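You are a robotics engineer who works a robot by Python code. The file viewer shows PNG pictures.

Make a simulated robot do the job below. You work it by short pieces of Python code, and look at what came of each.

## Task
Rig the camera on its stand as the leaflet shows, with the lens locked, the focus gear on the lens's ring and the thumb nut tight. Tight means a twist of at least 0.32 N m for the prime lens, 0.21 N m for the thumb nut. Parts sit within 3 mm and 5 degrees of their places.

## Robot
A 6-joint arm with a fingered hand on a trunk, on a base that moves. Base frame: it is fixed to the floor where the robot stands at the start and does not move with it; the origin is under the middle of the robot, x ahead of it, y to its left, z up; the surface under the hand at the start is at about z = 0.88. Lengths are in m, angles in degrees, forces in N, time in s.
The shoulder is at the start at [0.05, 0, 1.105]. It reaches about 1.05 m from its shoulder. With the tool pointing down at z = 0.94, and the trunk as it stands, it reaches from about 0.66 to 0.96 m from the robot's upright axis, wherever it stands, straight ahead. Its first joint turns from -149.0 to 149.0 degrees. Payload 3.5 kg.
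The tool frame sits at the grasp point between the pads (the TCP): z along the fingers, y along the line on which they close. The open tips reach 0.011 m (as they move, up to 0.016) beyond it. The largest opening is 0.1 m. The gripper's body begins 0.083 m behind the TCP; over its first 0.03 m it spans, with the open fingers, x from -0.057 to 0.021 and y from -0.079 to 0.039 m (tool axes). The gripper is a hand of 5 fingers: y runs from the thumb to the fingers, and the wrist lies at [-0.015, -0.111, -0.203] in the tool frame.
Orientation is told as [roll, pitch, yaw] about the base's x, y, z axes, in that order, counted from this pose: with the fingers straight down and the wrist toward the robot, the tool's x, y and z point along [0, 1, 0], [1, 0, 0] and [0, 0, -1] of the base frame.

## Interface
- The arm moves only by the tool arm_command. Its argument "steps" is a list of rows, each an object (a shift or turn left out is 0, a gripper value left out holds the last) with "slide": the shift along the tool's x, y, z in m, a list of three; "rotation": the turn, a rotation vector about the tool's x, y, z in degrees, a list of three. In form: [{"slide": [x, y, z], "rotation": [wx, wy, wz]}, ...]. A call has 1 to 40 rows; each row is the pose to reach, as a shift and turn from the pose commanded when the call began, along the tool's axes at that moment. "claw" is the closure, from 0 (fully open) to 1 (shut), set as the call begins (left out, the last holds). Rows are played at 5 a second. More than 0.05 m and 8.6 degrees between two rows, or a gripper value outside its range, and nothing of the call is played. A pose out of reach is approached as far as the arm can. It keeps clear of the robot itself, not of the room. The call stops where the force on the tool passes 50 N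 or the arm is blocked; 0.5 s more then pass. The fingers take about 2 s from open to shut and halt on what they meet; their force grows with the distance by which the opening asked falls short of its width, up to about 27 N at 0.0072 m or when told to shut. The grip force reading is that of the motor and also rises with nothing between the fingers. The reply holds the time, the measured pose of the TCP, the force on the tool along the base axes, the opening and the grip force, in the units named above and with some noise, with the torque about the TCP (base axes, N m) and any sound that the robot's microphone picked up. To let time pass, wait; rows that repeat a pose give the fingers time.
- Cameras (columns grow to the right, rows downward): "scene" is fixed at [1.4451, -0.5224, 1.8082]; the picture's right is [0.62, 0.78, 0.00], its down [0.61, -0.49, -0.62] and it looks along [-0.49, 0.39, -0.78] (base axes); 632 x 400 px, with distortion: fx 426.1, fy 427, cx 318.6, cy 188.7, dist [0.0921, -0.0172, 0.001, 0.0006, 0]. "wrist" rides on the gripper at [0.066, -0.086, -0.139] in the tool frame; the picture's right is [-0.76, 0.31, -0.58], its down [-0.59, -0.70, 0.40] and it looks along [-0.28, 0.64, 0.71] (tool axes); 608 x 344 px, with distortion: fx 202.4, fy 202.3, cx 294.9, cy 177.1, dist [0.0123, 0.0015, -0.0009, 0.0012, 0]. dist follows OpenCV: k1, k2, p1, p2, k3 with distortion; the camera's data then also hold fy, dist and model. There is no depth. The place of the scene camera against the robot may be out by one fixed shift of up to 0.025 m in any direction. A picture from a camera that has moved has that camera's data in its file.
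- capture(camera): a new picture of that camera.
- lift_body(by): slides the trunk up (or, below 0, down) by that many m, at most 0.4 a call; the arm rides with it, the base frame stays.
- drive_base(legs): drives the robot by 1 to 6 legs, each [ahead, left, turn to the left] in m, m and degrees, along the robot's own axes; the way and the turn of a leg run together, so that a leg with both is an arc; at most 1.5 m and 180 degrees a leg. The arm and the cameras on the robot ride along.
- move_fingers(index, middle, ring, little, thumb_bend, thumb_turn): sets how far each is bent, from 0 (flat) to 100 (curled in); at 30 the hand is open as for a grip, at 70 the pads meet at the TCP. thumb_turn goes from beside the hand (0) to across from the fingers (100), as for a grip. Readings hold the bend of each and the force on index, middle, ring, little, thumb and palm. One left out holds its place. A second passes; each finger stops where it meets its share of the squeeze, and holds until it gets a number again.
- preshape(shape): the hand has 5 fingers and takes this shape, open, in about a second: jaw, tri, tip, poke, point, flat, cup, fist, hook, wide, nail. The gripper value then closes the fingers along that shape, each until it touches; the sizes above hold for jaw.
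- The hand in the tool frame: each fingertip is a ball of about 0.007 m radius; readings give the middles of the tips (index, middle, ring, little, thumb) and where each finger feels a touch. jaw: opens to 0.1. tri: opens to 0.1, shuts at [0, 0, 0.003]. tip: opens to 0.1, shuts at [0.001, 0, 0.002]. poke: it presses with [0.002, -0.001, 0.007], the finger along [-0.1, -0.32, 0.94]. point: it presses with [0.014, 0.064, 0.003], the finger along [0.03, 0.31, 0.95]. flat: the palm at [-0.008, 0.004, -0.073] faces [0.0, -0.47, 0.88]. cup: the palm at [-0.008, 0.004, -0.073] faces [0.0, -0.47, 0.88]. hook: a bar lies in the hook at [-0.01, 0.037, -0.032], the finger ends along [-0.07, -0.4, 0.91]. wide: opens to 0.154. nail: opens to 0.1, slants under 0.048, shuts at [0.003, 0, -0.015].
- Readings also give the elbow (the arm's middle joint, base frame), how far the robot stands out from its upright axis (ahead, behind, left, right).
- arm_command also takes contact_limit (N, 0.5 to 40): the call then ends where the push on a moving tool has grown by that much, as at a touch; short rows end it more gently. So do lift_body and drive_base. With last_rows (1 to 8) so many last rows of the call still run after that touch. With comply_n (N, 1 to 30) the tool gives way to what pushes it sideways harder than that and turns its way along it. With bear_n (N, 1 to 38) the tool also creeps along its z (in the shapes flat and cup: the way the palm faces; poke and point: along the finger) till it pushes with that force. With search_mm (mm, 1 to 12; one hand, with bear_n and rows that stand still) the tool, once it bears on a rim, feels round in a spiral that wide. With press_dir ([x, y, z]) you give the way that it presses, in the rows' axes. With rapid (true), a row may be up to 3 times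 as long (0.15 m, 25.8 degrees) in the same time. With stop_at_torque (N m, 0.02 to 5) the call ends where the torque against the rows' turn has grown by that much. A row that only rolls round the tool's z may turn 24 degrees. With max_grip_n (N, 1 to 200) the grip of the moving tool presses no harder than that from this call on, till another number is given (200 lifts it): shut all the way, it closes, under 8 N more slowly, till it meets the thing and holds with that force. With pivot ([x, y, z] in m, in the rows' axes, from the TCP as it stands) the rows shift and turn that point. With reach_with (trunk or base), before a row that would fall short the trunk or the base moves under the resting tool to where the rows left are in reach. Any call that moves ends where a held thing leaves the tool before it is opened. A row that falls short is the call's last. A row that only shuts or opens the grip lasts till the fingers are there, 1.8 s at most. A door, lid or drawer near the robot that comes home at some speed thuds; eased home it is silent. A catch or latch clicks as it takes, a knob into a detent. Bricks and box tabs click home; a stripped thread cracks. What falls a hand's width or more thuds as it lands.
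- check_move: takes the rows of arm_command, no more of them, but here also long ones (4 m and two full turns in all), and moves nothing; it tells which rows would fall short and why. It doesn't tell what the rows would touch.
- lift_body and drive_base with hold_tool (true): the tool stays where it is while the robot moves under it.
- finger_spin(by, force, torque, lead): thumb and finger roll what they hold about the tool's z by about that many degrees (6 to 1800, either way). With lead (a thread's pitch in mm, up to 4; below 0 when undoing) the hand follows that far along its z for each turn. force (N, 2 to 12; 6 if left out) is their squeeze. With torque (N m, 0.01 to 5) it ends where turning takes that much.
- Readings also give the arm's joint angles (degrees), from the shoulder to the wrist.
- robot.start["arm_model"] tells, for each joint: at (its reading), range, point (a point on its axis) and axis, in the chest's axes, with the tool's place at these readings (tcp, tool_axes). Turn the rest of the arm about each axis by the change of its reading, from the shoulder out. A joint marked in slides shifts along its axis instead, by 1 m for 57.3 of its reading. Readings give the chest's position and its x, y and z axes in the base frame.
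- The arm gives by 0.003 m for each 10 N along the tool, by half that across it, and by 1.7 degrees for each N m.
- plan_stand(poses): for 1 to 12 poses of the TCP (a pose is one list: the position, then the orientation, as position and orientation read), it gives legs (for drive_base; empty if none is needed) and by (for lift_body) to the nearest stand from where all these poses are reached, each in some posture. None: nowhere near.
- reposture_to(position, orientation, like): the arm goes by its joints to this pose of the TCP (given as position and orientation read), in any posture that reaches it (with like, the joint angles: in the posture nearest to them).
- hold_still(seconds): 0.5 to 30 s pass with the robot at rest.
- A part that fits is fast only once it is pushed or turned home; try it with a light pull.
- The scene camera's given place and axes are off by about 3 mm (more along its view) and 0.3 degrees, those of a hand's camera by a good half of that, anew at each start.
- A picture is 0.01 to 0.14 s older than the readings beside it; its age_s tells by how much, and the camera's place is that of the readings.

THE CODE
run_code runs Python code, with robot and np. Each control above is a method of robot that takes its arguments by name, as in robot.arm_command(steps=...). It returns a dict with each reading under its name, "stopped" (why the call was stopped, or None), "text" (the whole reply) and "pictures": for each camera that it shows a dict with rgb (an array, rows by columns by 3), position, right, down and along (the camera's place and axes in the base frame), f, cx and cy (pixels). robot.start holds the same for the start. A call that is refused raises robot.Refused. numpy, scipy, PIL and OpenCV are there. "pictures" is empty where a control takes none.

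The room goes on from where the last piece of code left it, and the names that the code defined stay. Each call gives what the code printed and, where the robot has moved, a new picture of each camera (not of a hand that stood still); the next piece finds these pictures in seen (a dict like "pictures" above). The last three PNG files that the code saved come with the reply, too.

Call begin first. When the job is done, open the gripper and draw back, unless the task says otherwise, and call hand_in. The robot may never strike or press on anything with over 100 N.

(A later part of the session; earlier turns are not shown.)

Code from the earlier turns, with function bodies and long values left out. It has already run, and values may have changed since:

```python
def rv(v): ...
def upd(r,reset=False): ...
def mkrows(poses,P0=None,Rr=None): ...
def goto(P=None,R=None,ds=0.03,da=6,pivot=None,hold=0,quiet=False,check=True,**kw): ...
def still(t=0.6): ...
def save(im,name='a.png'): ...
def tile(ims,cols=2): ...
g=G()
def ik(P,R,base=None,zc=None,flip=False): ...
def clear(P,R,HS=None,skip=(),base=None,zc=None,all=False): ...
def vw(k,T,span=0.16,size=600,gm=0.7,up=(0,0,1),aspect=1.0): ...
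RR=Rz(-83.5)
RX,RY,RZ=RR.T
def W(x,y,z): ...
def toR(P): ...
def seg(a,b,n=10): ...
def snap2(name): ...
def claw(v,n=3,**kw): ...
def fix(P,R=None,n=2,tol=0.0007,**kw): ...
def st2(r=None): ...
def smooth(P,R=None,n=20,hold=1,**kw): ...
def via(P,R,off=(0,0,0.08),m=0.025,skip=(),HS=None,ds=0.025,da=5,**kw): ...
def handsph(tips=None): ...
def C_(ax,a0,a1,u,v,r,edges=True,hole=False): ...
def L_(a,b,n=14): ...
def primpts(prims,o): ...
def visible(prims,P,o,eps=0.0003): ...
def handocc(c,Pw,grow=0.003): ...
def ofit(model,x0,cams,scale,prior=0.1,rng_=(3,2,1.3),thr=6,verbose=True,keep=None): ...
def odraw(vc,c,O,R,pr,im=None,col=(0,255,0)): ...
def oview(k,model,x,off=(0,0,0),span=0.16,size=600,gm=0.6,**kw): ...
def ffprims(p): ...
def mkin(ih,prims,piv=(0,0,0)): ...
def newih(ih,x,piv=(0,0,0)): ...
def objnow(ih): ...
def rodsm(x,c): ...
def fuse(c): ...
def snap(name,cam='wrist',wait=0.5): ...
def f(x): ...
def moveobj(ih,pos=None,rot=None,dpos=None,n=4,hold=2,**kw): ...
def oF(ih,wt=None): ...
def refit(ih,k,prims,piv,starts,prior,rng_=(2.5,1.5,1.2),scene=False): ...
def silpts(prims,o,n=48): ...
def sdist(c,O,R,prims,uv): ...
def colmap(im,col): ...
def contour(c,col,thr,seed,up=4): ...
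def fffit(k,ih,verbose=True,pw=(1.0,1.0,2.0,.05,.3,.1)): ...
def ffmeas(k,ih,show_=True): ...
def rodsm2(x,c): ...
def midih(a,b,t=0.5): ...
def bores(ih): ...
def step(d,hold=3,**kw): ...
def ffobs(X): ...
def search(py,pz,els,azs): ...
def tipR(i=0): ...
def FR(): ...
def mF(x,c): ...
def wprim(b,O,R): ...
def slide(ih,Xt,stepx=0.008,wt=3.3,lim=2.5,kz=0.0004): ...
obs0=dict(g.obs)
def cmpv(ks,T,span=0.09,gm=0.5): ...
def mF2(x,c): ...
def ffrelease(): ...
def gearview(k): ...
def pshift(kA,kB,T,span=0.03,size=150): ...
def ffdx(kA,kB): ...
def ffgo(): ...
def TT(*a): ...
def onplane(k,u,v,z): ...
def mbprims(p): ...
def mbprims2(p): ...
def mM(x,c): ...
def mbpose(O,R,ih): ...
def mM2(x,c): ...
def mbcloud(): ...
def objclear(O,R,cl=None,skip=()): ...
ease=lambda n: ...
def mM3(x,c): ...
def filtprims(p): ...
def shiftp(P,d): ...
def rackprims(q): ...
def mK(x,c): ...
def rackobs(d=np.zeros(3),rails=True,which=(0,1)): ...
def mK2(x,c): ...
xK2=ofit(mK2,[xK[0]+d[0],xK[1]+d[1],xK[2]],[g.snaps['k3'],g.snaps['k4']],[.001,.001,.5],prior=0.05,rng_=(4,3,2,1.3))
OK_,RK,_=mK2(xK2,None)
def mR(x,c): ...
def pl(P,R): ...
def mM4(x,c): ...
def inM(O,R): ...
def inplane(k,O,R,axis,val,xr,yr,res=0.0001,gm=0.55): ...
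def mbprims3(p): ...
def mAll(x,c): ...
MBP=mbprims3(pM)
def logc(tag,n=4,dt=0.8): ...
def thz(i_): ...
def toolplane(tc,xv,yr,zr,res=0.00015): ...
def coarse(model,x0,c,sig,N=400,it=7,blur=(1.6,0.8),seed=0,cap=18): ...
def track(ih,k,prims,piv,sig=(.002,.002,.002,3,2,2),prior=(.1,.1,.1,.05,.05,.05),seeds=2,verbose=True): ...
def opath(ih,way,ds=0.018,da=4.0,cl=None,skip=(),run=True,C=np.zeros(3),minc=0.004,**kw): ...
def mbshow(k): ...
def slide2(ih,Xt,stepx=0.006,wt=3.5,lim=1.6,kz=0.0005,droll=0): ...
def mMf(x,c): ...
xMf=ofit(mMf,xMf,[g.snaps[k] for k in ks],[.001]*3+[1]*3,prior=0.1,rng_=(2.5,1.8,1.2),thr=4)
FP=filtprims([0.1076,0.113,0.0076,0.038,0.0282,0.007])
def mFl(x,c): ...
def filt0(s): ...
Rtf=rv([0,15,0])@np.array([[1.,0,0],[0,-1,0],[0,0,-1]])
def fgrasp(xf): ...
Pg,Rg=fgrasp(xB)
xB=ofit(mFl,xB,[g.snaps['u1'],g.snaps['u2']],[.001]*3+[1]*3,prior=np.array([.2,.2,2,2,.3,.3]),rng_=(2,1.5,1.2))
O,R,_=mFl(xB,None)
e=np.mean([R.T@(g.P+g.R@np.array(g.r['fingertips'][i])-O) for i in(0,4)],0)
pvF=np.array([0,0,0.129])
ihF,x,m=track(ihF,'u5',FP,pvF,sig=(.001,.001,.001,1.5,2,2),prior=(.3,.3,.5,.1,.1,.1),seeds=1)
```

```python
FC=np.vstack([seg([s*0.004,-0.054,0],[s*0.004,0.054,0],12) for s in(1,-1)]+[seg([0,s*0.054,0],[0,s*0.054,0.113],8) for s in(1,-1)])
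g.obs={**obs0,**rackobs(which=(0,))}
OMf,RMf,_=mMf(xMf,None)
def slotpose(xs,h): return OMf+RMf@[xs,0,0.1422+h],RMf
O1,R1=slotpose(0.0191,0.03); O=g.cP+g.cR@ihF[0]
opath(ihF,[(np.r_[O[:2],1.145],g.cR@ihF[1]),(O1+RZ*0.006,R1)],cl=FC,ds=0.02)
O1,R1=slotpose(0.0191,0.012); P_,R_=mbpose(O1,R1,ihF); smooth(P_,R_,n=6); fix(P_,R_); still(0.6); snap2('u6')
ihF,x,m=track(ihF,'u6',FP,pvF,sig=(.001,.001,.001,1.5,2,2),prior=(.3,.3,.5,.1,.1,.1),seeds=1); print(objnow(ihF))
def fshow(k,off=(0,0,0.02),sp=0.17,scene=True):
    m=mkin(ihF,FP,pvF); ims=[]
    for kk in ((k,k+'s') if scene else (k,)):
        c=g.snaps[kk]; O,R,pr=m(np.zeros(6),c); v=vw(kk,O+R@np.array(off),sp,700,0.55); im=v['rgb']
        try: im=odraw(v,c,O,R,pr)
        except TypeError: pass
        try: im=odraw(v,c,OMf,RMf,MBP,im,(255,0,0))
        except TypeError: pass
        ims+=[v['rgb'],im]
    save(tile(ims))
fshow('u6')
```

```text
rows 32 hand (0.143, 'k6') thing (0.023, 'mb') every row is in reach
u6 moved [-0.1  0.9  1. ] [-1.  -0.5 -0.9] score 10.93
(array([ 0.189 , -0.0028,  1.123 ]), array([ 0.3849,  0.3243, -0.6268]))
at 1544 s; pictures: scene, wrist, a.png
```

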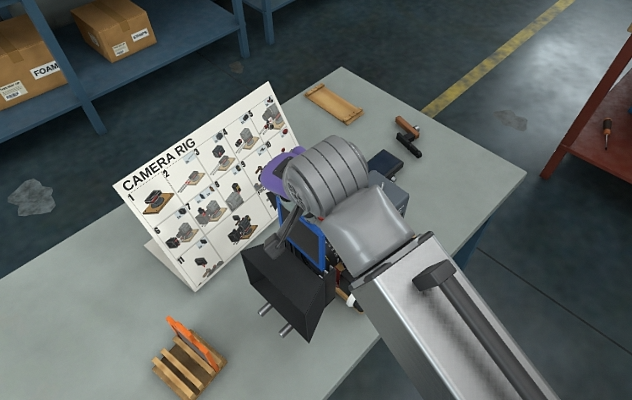

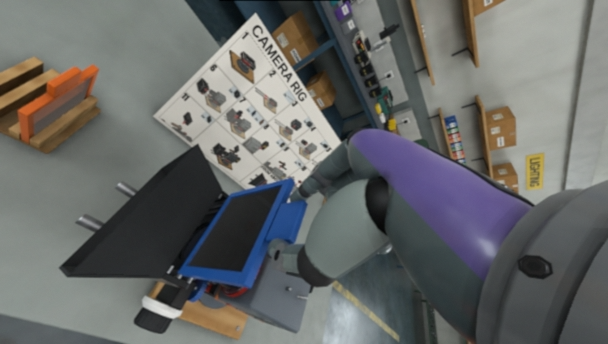

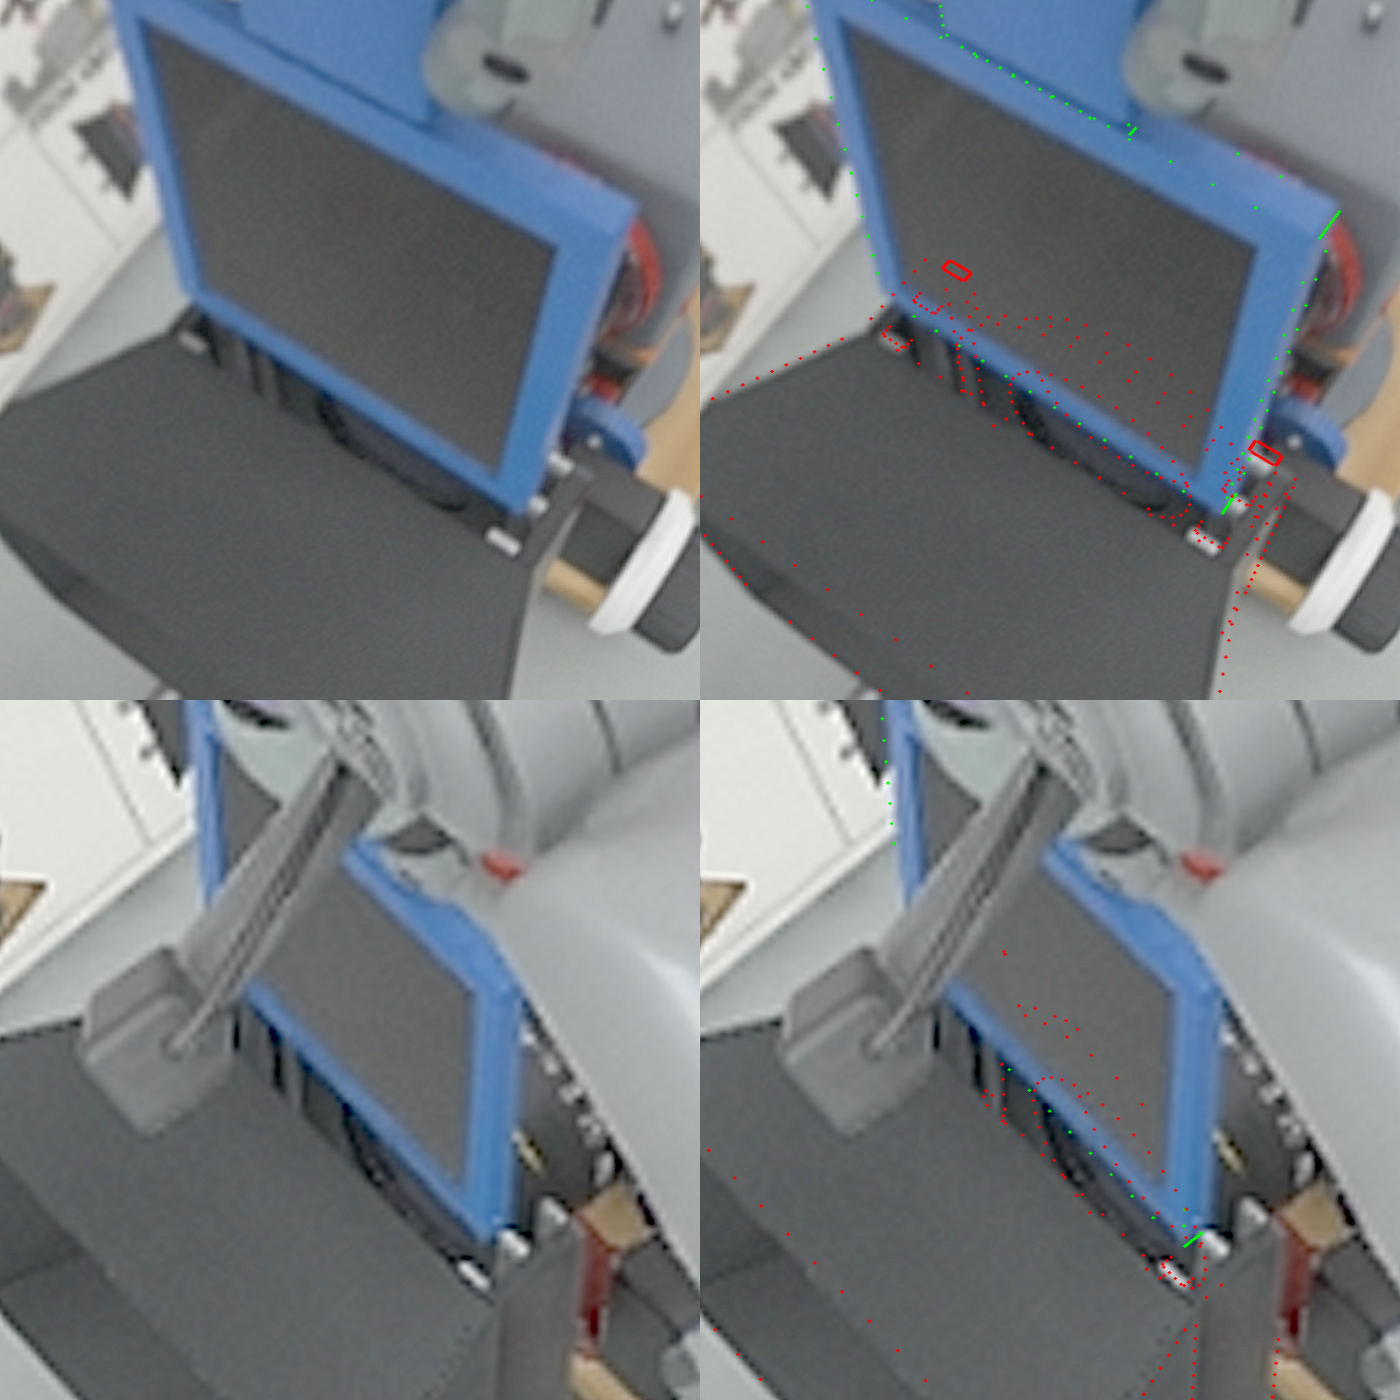

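```python
import inspect
snap2('fa0')
print(objnow(ihF))
fshow('fa0')
print([toR(slotpose(0.0191,0.012)[0])])
print(MBP)
print(FP)
```

```text
(array([ 0.189 , -0.0027,  1.123 ]), array([ 0.3869,  0.3234, -0.6285]))
[array([ 0.1878, -0.0007,  1.1226])]
[{'c': array([0.0128, 0.03  , 0.    ]), 'h': array([0.0124, 0.0124, 0.0128]), 'R': array([[0., 0., 1.],
       [1., 0., 0.],
       [0., 1., 0.]]), 'cyl': True, 'edges': True, 'hole': False}, {'c': array([ 0.0128, -0.03  ,  0.    ]), 'h': array([0.0124, 0.0124, 0.0128]), 'R': array([[0., 0., 1.],
       [1., 0., 0.],
       [0., 1., 0.]]), 'cyl': True, 'edges': True, 'hole': False}, {'c': array([0.0128, 0.03  , 0.    ]), 'h': array([0.0083, 0.0083, 0.0128]), 'R': array([[0., 0., 1.],
       [1., 0., 0.],
       [0., 1., 0.]]), 'cyl': True, 'edges': True, 'hole': True}, {'c': array([ 0.0128, -0.03  ,  0.    ]), 'h': array([0.0083, 0.0083, 0.0128]), 'R': array([[0., 0., 1.],
       [1., 0., 0.],
       [0., 1., 0.]]), 'cyl': True, 'edges': True, 'hole': True}, {'c': array([ 0.0128,  0.    , -0.002 ]), 'h': array([0.0128, 0.021 , 0.0095]), 'R': array([[1., 0., 0.],
       [0., 1., 0.],
       [0., 0., 1.]]), 'edges': False}, {'c': array([0.0128, 0.    , 0.0163]), 'h': array([0.0108, 0.015 , 0.0113]), 'R': array([[1., 0., 0.],
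       [0., 1., 0.],
       [0., 0., 1.]]), 'edges': False}, {'c': array([0.0131, 0.0596, 0.085 ]), 'h': array([0.0154, 0.0015, 0.0574]), 'R': array([[1., 0., 0.],
       [0., 1., 0.],
       [0., 0., 1.]]), 'edges': False}, {'c': array([ 0.0131, -0.0596,  0.085 ]), 'h': array([0.0154, 0.0015, 0.0574]), 'R': array([[1., 0., 0.],
       [0., 1., 0.],
       [0., 0., 1.]]), 'edges': False}, {'c': array([0.0131, 0.    , 0.0291]), 'h': array([0.0154, 0.0611, 0.0015]), 'R': array([[1., 0., 0.],
       [0., 1., 0.],
       [0., 0., 1.]]), 'edges': False}, {'line': (array([-0.0023,  0.0611,  0.0276]), array([-0.0023,  0.0611,  0.1424])), 'n': 14}, {'line': (array([0.0285, 0.0611, 0.0276]), array([0.0285, 0.0611, 0.1424])), 'n': 14}, {'line': (array([-0.0023,  0.0611,  0.1424]), array([0.0285, 0.0611, 0.1424])), 'n': 6}, {'line': (array([-0.0023,  0.0611,  0.0276]), array([0.0285, 0.0611, 0.0276])), 'n': 6}, {'line': (array([0.0933, 0.0851, 0.0202]), array([0.0933, 0.0851, 0.1516])), 'n': 14}, {'line': (array([0.0285, 0.0616, 0.0288]), array([0.0933, 0.0851, 0.0202])), 'n': 14}, {'line': (array([0.0285, 0.0616, 0.1405]), array([0.0933, 0.0851, 0.1516])), 'n': 14}, {'line': (array([-0.0023, -0.0611,  0.0276]), array([-0.0023, -0.0611,  0.1424])), 'n': 14}, {'line': (array([ 0.0285, -0.0611,  0.0276]), array([ 0.0285, -0.0611,  0.1424])), 'n': 14}, {'line': (array([-0.0023, -0.0611,  0.1424]), array([ 0.0285, -0.0611,  0.1424])), 'n': 6}, {'line': (array([-0.0023, -0.0611,  0.0276]), array([ 0.0285, -0.0611,  0.0276])), 'n': 6}, {'line': (array([ 0.0933, -0.0851,  0.0202]), array([ 0.0933, -0.0851,  0.1516])), 'n': 14}, {'line': (array([ 0.0285, -0.0616,  0.0288]), array([ 0.0933, -0.0851,  0.0202])), 'n': 14}, {'line': (array([ 0.0285, -0.0616,  0.1405]), array([ 0.0933, -0.0851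,  0.1516])), 'n': 14}, {'line': (array([ 0.0933, -0.0851,  0.0202]), array([0.0933, 0.0851, 0.0202])), 'n': 14}, {'line': (array([ 0.0933, -0.0851,  0.1516]), array([0.0933, 0.0851, 0.1516])), 'n': 14}, {'line': (array([-0.0023, -0.0611,  0.0276]), array([-0.0023,  0.0611,  0.0276])), 'n': 14}, {'line': (array([ 0.0285, -0.0616,  0.1405]), array([0.0285, 0.0616, 0.1405])), 'n': 14}, {'c': array([-0.0088,  0.    ,  0.0859]), 'h': array([0.0437, 0.0437, 0.0064]), 'R': array([[0., 0., 1.],
       [1., 0., 0.],
       [0., 1., 0.]]), 'cyl': True, 'edges': True, 'hole': False}, {'c': array([-0.0078,  0.    ,  0.0859]), 'h': array([0.0348, 0.0348, 0.0074]), 'R': array([[0., 0., 1.],
       [1., 0., 0.],
       [0., 1., 0.]]), 'cyl': True, 'edges': True, 'hole': True}, {'c': array([0.0326, 0.    , 0.0847]), 'h': array([0.0041, 0.0616, 0.0558]), 'R': array([[1., 0., 0.],
       [0., 1., 0.],
       [0., 0., 1.]]), 'edges': False}, {'c': array([0.0407, 0.    , 0.0848]), 'h': array([0.0041, 0.0645, 0.0571]), 'R': array([[1., 0., 0.],
       [0., 1., 0.],
       [0., 0., 1.]]), 'edges': False}, {'c': array([0.0488, 0.    , 0.085 ]), 'h': array([0.0041, 0.0674, 0.0583]), 'R': array([[1., 0., 0.],
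       [0., 1., 0.],
       [0., 0., 1.]]), 'edges': False}, {'c': array([0.0569, 0.    , 0.0851]), 'h': array([0.0041, 0.0704, 0.0595]), 'R': array([[1., 0., 0.],
       [0., 1., 0.],
       [0., 0., 1.]]), 'edges': False}, {'c': array([0.065 , 0.    , 0.0853]), 'h': array([0.0041, 0.0733, 0.0608]), 'R': array([[1., 0., 0.],
       [0., 1., 0.],
       [0., 0., 1.]]), 'edges': False}, {'c': array([0.0731, 0.    , 0.0854]), 'h': array([0.0041, 0.0763, 0.062 ]), 'R': array([[1., 0., 0.],
       [0., 1., 0.],
       [0., 0., 1.]]), 'edges': False}, {'c': array([0.0812, 0.    , 0.0856]), 'h': array([0.0041, 0.0792, 0.0632]), 'R': array([[1., 0., 0.],
       [0., 1., 0.],
       [0., 0., 1.]]), 'edges': False}, {'c': array([0.0893, 0.    , 0.0857]), 'h': array([0.0041, 0.0821, 0.0645]), 'R': array([[1., 0., 0.],
       [0., 1., 0.],
       [0., 0., 1.]]), 'edges': False}, {'c': array([-0.0015,  0.    ,  0.0859]), 'h': array([0.056 , 0.056 , 0.0017]), 'R': array([[0., 0., 1.],
       [1., 0., 0.],
       [0., 1., 0.]]), 'cyl': True, 'edges': True, 'hole': False}, {'c': array([-0.0015,  0.0512,  0.0864]), 'h': array([0.0018, 0.004 , 0.0558]), 'R': array([[1., 0., 0.],
       [0., 1., 0.],
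       [0., 0., 1.]]), 'edges': True}, {'c': array([0.0122, 0.0512, 0.0864]), 'h': array([0.0018, 0.004 , 0.0558]), 'R': array([[1., 0., 0.],
       [0., 1., 0.],
       [0., 0., 1.]]), 'edges': False}, {'c': array([0.0258, 0.0512, 0.0864]), 'h': array([0.0018, 0.004 , 0.0558]), 'R': array([[1., 0., 0.],
       [0., 1., 0.],
       [0., 0., 1.]]), 'edges': False}, {'line': (array([0.0139, 0.0472, 0.1422]), array([0.0139, 0.0551, 0.1422])), 'n': 4}, {'line': (array([0.0104, 0.0472, 0.1422]), array([0.0139, 0.0472, 0.1422])), 'n': 3}, {'line': (array([0.0104, 0.0551, 0.1422]), array([0.0139, 0.0551, 0.1422])), 'n': 3}, {'line': (array([0.0276, 0.0472, 0.1422]), array([0.0276, 0.0551, 0.1422])), 'n': 4}, {'line': (array([0.0241, 0.0472, 0.1422]), array([0.0276, 0.0472, 0.1422])), 'n': 3}, {'line': (array([0.0241, 0.0551, 0.1422]), array([0.0276, 0.0551, 0.1422])), 'n': 3}, {'c': array([-0.0015, -0.0512,  0.0864]), 'h': array([0.0018, 0.004 , 0.0558]), 'R': array([[1., 0., 0.],
       [0., 1., 0.],
       [0., 0., 1.]]), 'edges': True}, {'c': array([ 0.0122, -0.0512,  0.0864]), 'h': array([0.0018, 0.004 , 0.0558]), 'R': array([[1., 0., 0.],
       [0., 1., 0.],
       [0., 0., 1.]]), 'edges': False}, {'c': array([ 0.0258, -0.0512,  0.0864]), 'h': array([0.0018, 0.004 , 0.0558]), 'R': array([[1., 0., 0.],
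       [0., 1., 0.],
       [0., 0., 1.]]), 'edges': False}, {'line': (array([ 0.0139, -0.0472,  0.1422]), array([ 0.0139, -0.0551,  0.1422])), 'n': 4}, {'line': (array([ 0.0104, -0.0472,  0.1422]), array([ 0.0139, -0.0472,  0.1422])), 'n': 3}, {'line': (array([ 0.0104, -0.0551,  0.1422]), array([ 0.0139, -0.0551,  0.1422])), 'n': 3}, {'line': (array([ 0.0276, -0.0472,  0.1422]), array([ 0.0276, -0.0551,  0.1422])), 'n': 4}, {'line': (array([ 0.0241, -0.0472,  0.1422]), array([ 0.0276, -0.0472,  0.1422])), 'n': 3}, {'line': (array([ 0.0241, -0.0551,  0.1422]), array([ 0.0276, -0.0551,  0.1422])), 'n': 3}]
[{'c': array([0.    , 0.    , 0.0565]), 'h': array([0.0038, 0.0538, 0.0565]), 'R': array([[1., 0., 0.],
       [0., 1., 0.],
       [0., 0., 1.]]), 'edges': True}, {'c': array([0.    , 0.    , 0.1271]), 'h': array([0.0035, 0.019 , 0.0141]), 'R': array([[1., 0., 0.],
       [0., 1., 0.],
       [0., 0., 1.]]), 'edges': True}]
at 1545 s; pictures: scene, wrist, a.png
```

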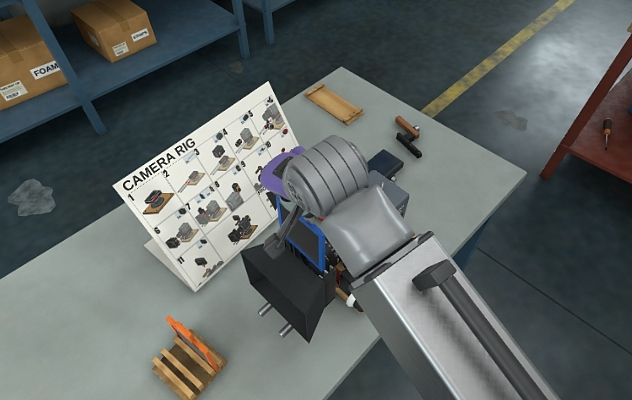

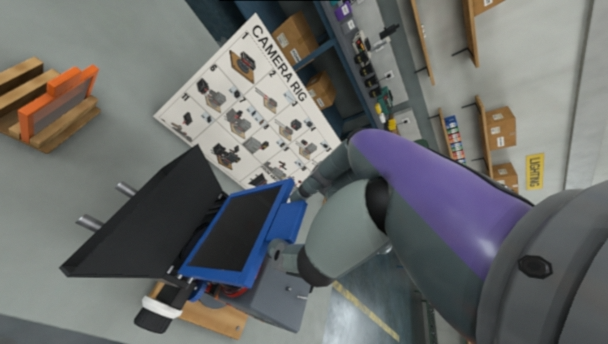

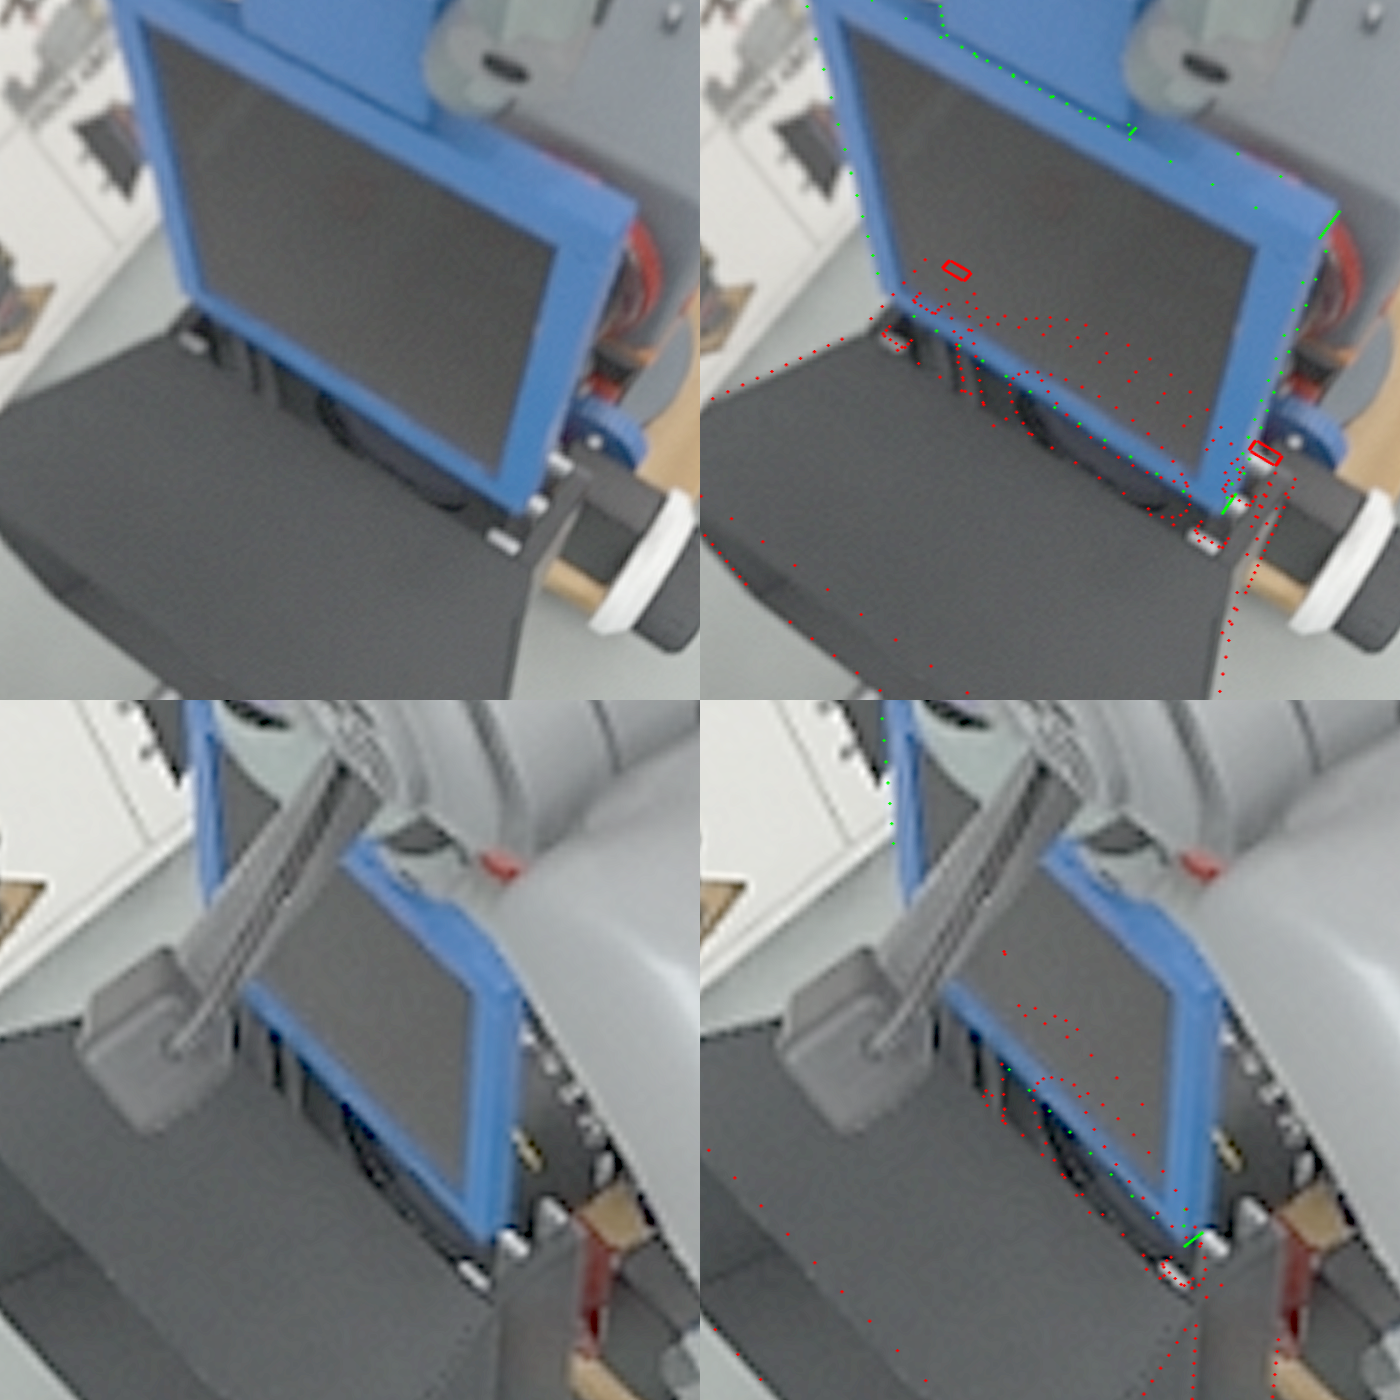

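```python
F0=FR(); print(F0)
r=smooth(g.cP+RR@[0,0.002,-0.009],g.cR,n=5,hold=3,contact_limit=2)
print(r['stopped'],objnow(ihF),FR())
snap2('fa1'); fshow('fa1',off=(0,0,0.0),sp=0.15)
```

```text
[-0.3299  0.108  -1.11  ]
None (array([ 0.1891, -0.0002,  1.1137]), array([ 0.3198,  0.325 , -0.607 ])) [-0.1153  0.2245 -1.2   ]
at 1547 s; pictures: scene, wrist, a.png
```

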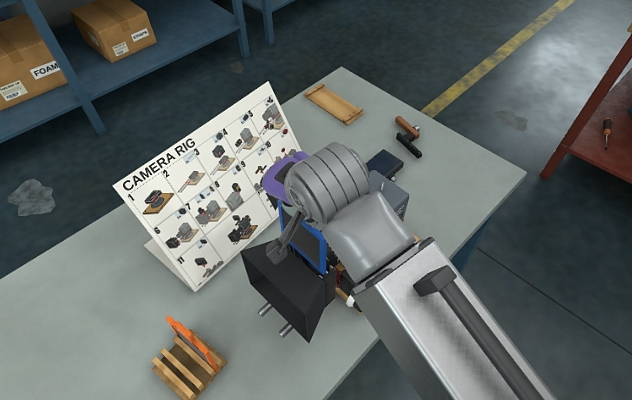

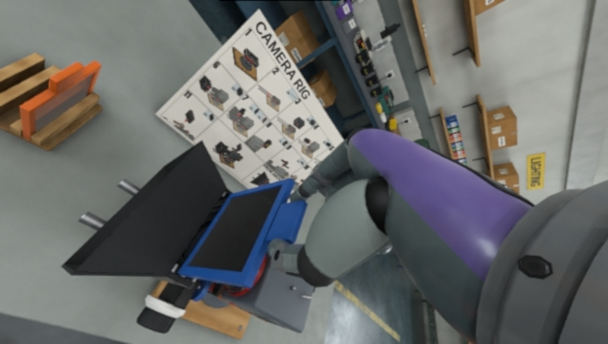

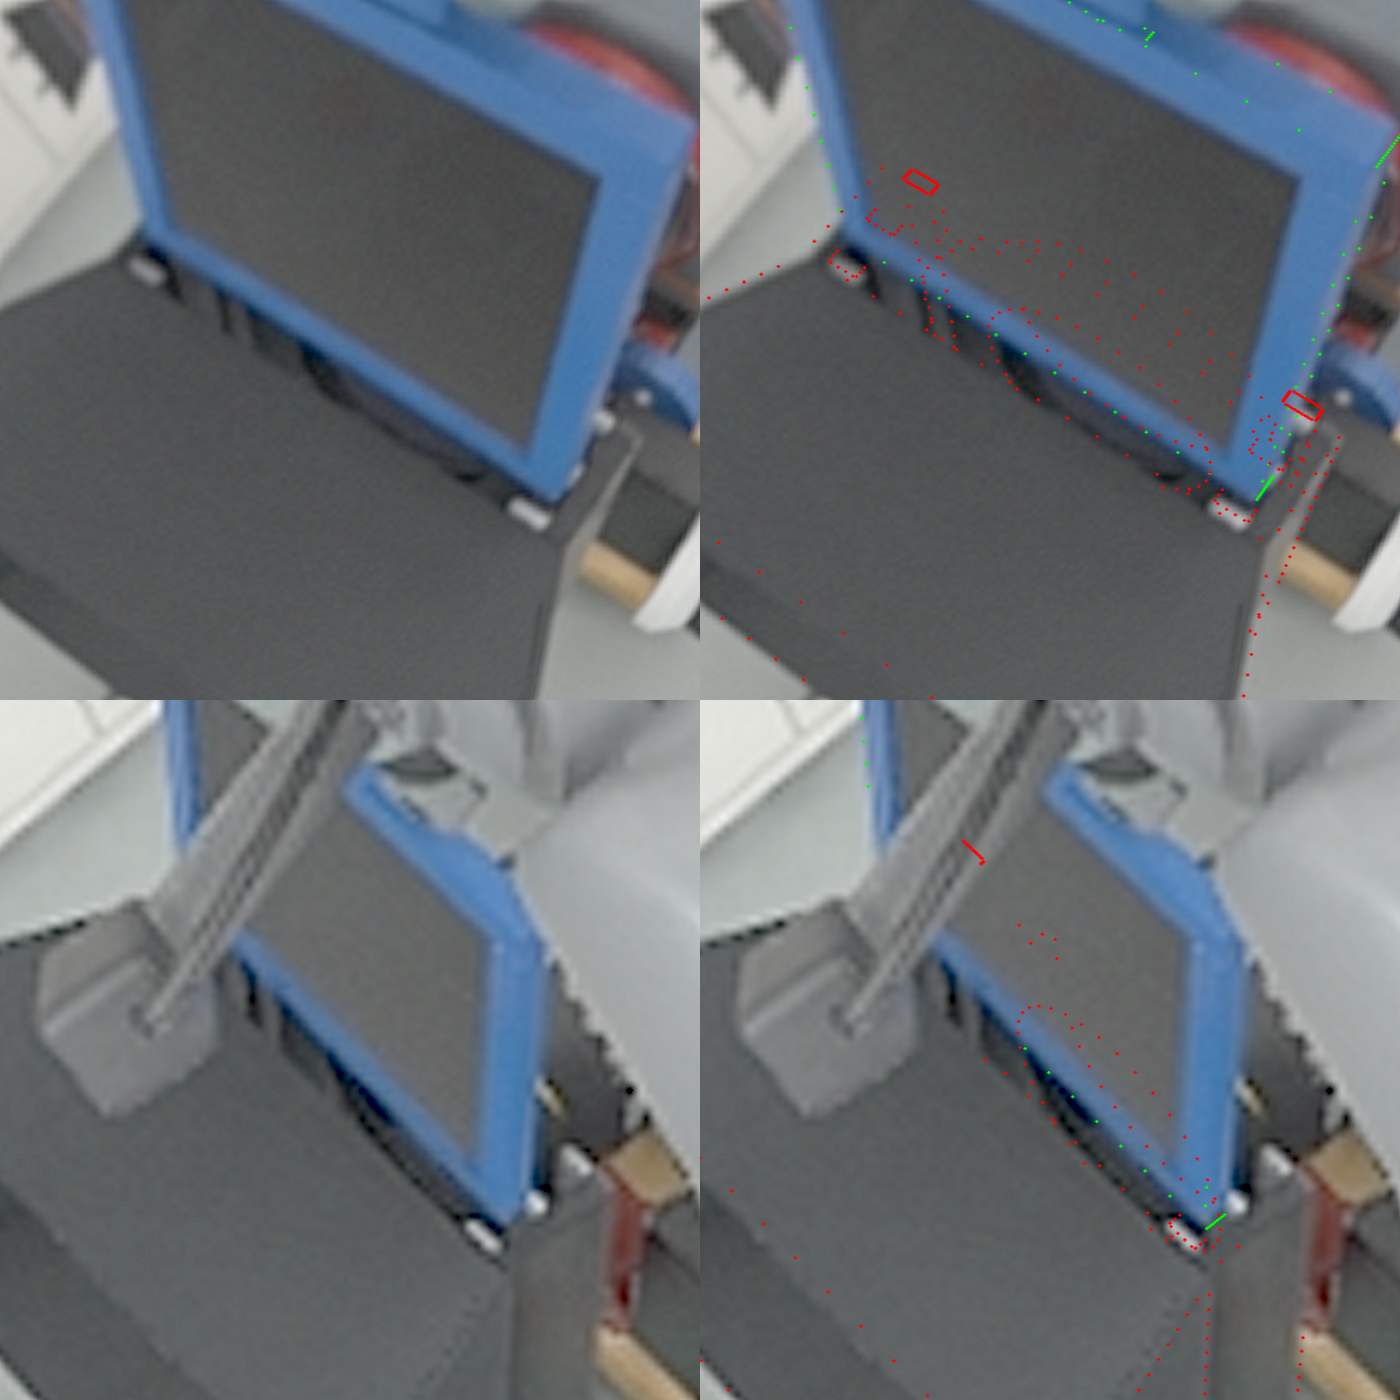

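```python
F0=FR()
for i in range(7):
    F=step([0,0,-0.0015],hold=2)
    print(i,objnow(ihF)[0],np.round(F-F0,2))
    if F[2]-F0[2]>0.7: break
snap2('fa2'); fshow('fa2',off=(0,0,0.0),sp=0.15)
```

```text
0 [ 0.1882 -0.0006  1.1141] [-0.37 -0.06 -0.64]
1 [ 0.1879 -0.0013  1.1131] [-0.74  0.25 -0.26]
2 [ 0.1877 -0.0003  1.1107] [-0.2  -0.32 -0.79]
3 [0.1879 0.0007 1.1093] [-0.71  0.13 -0.42]
4 [ 0.1891 -0.001   1.1082] [-0.2   0.36 -0.62]
5 [ 0.1883 -0.0011  1.1061] [-0.71  0.08 -0.52]
6 [ 0.1876 -0.0008  1.1053] [-0.35 -0.16 -0.45]
at 1552 s; pictures: scene, wrist, a.png
```

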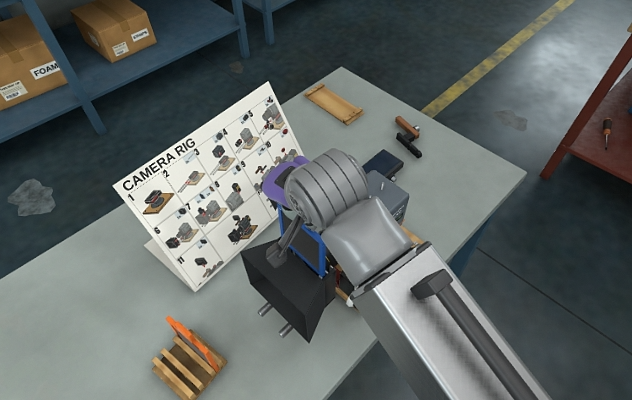

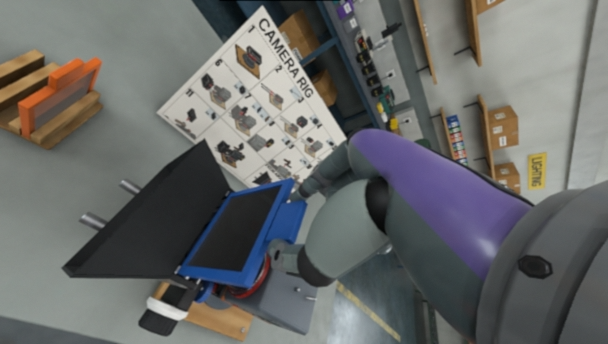

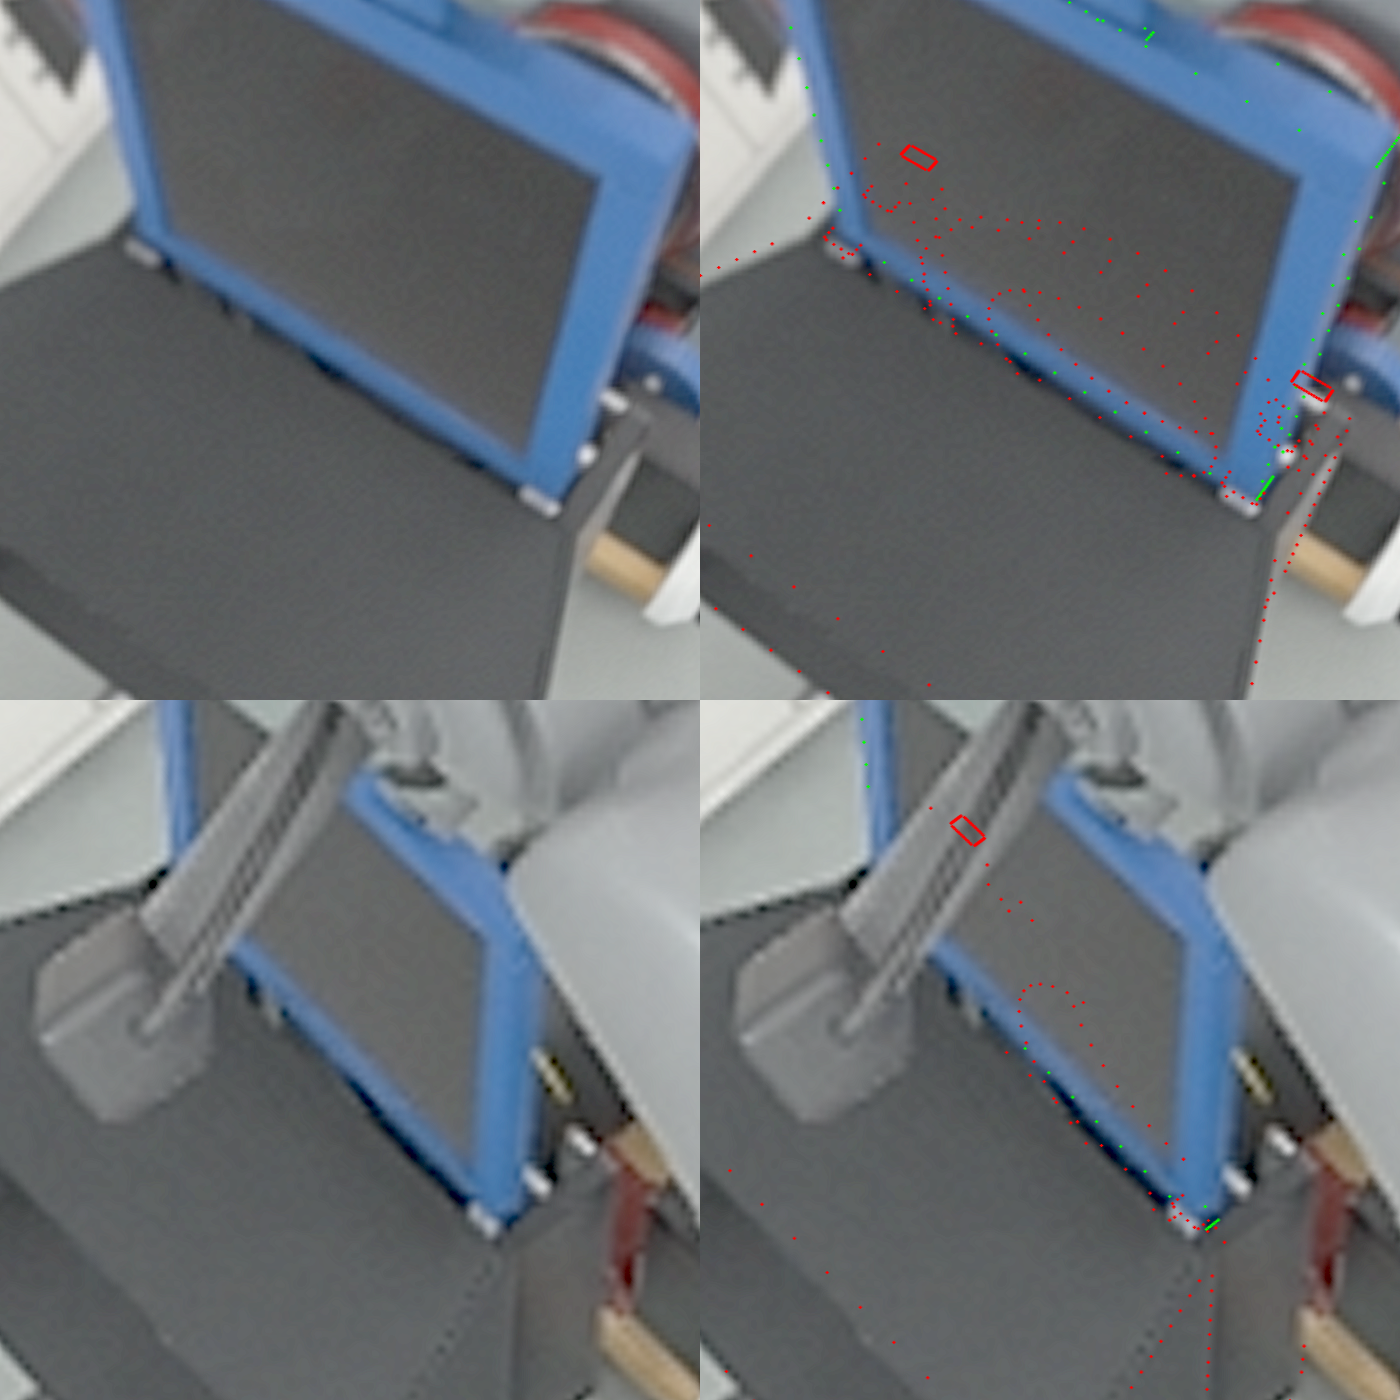

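```python
HS=handsph()
dz=-RMf[:,2]
print(clear(g.cP+dz*0.107,g.cR,HS,()))
print(list(g.obs.keys()))
print(robot.check_move(steps=mkrows([(g.cP+dz*0.11*t,g.cR) for t in (0.33,0.66,1)]))['text'][:200])
Fb=np.array([-0.35,0.1,-1.15])
for i in range(9):
    r=smooth(g.cP+dz*0.01,g.cR,n=4,hold=3,contact_limit=2.0)
    F=RR.T@np.array(r.get('mean force',r['contact_force']))
    print(i,r['stopped'],objnow(ihF)[0],np.round(F-Fb,2))
    if r['stopped'] or abs(F-Fb).max()>1.5: break
snap2('fa3'); fshow('fa3',off=(0,0,0.1),sp=0.17)
```

```text
(-0.003640723493031496, 'mb')
['table', 'leaf', 'leafb', 'stand', 'board', 'cam', 'nut', 'mon', 'handle', 'rods', 'bat', 'rod1', 'rod2', 'stud', 'lens', 'leafp', 'ffblk', 'ffknob', 'ffgear', 'mb', 'k0', 'k1', 'k2', 'k3', 'k4', 'k5', 'k6']
every row is in reach
fingertips at the last pose, as now bent (base frame): [[1.095, -0.308, 1.124], [1.133, -0.312, 1.179], [1.136, -0.299, 1.188], [1.132, -0.293, 1.197], [1.145, -0.303, 1.126]]
0 None [ 0.1897 -0.0017  1.095 ] [ 0.53 -0.13 -0.15]
1 None [0.1869 0.0004 1.0847] [ 0.25 -0.11 -0.14]
2 None [0.1887 0.0012 1.0751] [ 0.84 -0.05  0.09]
3 stopped in row 3: the force on the tool changed by as much as was asked; the commanded pose now lies on the row's line, as far along as the tool got [0.1875 0.0009 1.0728] [0.12 0.53 0.55]
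at 1559 s; pictures: scene, wrist, a.png
```

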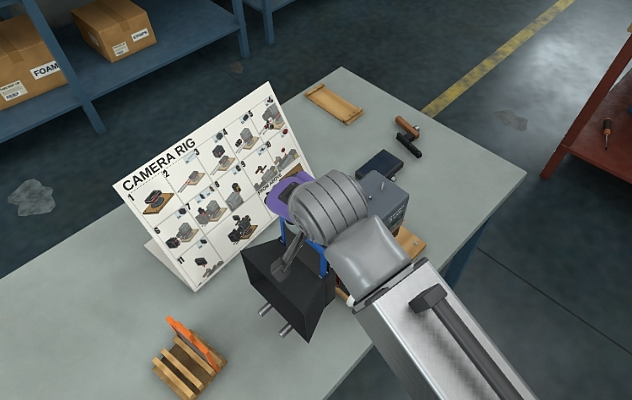

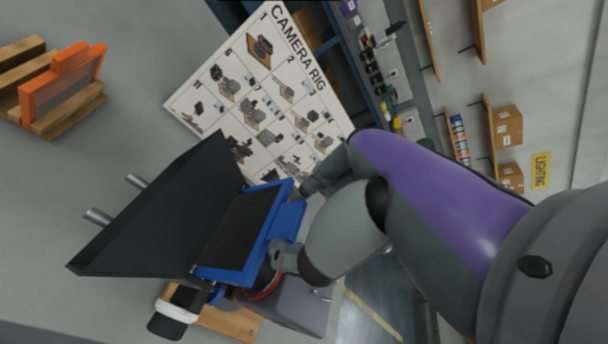

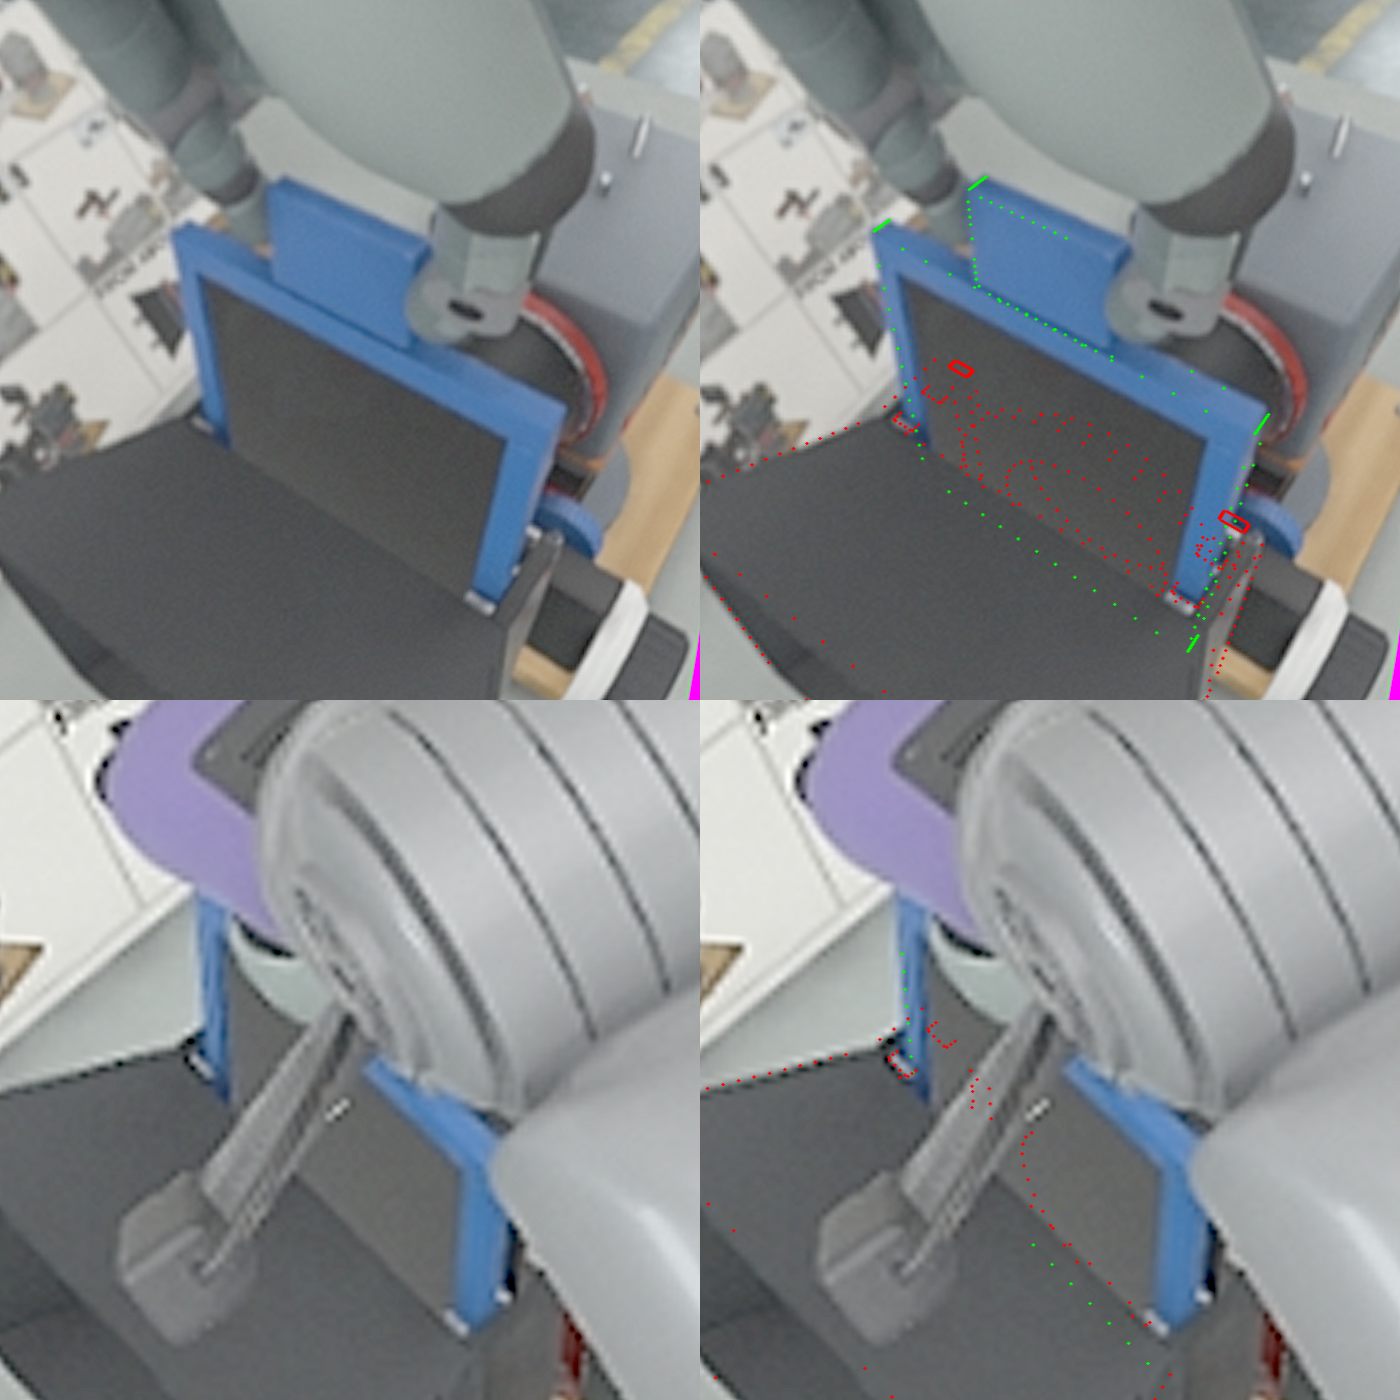

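```python
def FT():
    r=g.r
    return RR.T@np.array(r.get('mean force',r['contact_force'])), RR.T@np.array(r['torque']) if 'torque' in r else None
print([k for k in g.r.keys()])
r=still(1.0); print(FT())
for i in range(6):
    F=step(RR.T@dz*0.002,hold=3)
    print(i,objnow(ihF),np.round(F-Fb,2))
    if abs(F-Fb).max()>2: break
```

```text
['stopped', 'text', 't', 'position', 'orientation', 'contact_force', 'mean force', 'torque', 'gripper_width', 'finger_force', 'shape', 'bend', 'finger forces', 'fingertips', 'touch', 'joint angles', 'elbow', 'trunk travel left (down, up)', 'robot x, y, heading', 'stands out', 'chest position', 'chest axes', 'pictures']
(array([ 0.8159, -0.0829, -0.72  ]), array([-0.0057, -0.0497,  0.03  ]))
0 (array([0.1877, 0.0011, 1.0701]), array([ 0.3195,  0.3253, -0.507 ])) [ 0.76 -0.22  0.68]
1 (array([0.1895, 0.0019, 1.0685]), array([ 0.3195,  0.3253, -0.507 ])) [ 0.11 -0.42  0.53]
2 (array([0.1871, 0.0023, 1.0689]), array([ 0.3195,  0.3253, -0.507 ])) [ 1.05 -0.49  1.38]
3 (array([0.1885, 0.0012, 1.0644]), array([ 0.3195,  0.3253, -0.507 ])) [ 0.89 -0.63  0.69]
4 (array([0.1883, 0.0019, 1.0624]), array([ 0.2195,  0.327 , -0.5073])) [ 0.96 -1.01  0.87]
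5 (array([0.1887, 0.0032, 1.0607]), array([ 0.3195,  0.3253, -0.507 ])) [ 1.78 -0.57  1.66]
at 1565 s; pictures: scene, wrist
```

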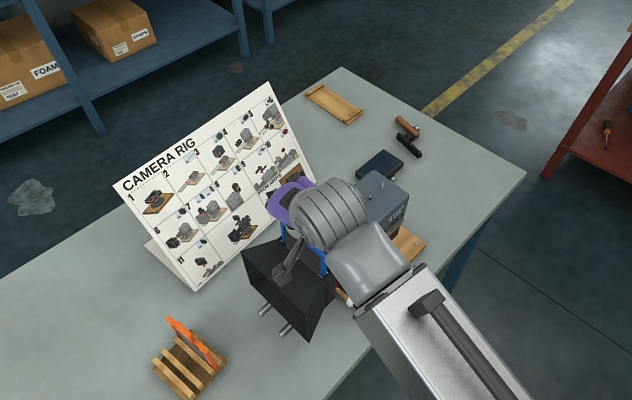

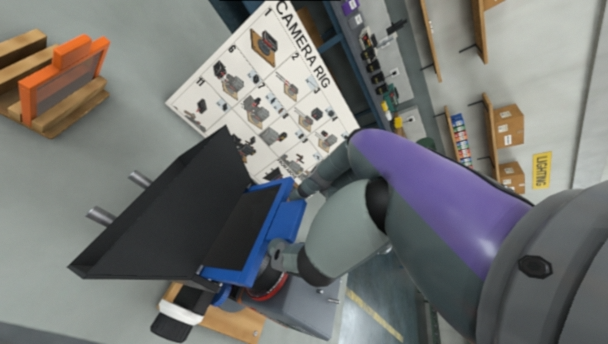

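```python
def fdown(n,zmin,dzs=0.003,lim=2.5,Fb=Fb,ih=None):
    ih=ihF if ih is None else ih
    F=FR()
    for i in range(n):
        d=F-Fb; lat=np.clip(np.where(abs(d[:2])>0.45,d[:2]*0.0006,0),-0.0008,0.0008)
        dn=-dzs if d[2]<1.2 else 0
        F=step([lat[0],lat[1],dn],hold=3)
        p=objnow(ih)[0]; print(i,p,np.round(F-Fb,2))
        if abs(F-Fb).max()>lim or p[2]<zmin: break
fdown(22,1.012)
snap2('fa4'); fshow('fa4',off=(0,0,0.1),sp=0.17)
```

```text
0 [0.1888 0.002  1.0596] [1.09 0.07 0.21]
1 [0.1895 0.0011 1.0562] [ 0.39 -0.31 -0.11]
2 [0.1884 0.001  1.0555] [ 0.28 -0.42 -0.26]
3 [ 0.1899 -0.0004  1.0497] [ 0.49 -0.21 -0.31]
4 [0.1898 0.0012 1.0474] [ 0.43 -0.39 -0.12]
5 [0.1902 0.0023 1.0466] [ 0.36 -0.64  0.  ]
6 [0.1901 0.0009 1.0427] [ 0.57  0.2  -0.28]
7 [ 0.1909 -0.0018  1.0399] [ 0.27  0.05 -0.17]
8 [ 0.1915 -0.      1.0371] [ 0.63 -0.12  0.12]
9 [0.1911 0.0003 1.0328] [ 0.68  0.32 -0.58]
10 [0.1905 0.0001 1.0303] [ 0.62  0.08 -0.49]
11 [0.193  0.0003 1.0267] [ 0.25  0.07 -0.16]
12 [ 0.192  -0.0001  1.0234] [-0.12 -0.07 -0.12]
13 [0.1927 0.0009 1.0206] [-0.34 -0.15 -0.08]
14 [ 0.1922 -0.      1.0175] [-0.3  -0.11 -0.27]
15 [ 0.19   -0.0015  1.0144] [ 0.32  0.7  -0.1 ]
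16 [0.1915 0.0006 1.0125] [0.12 0.06 0.13]
17 [0.1913 0.0008 1.0081] [ 0.04 -0.03 -0.27]
at 1582 s; pictures: scene, wrist, a.png
```

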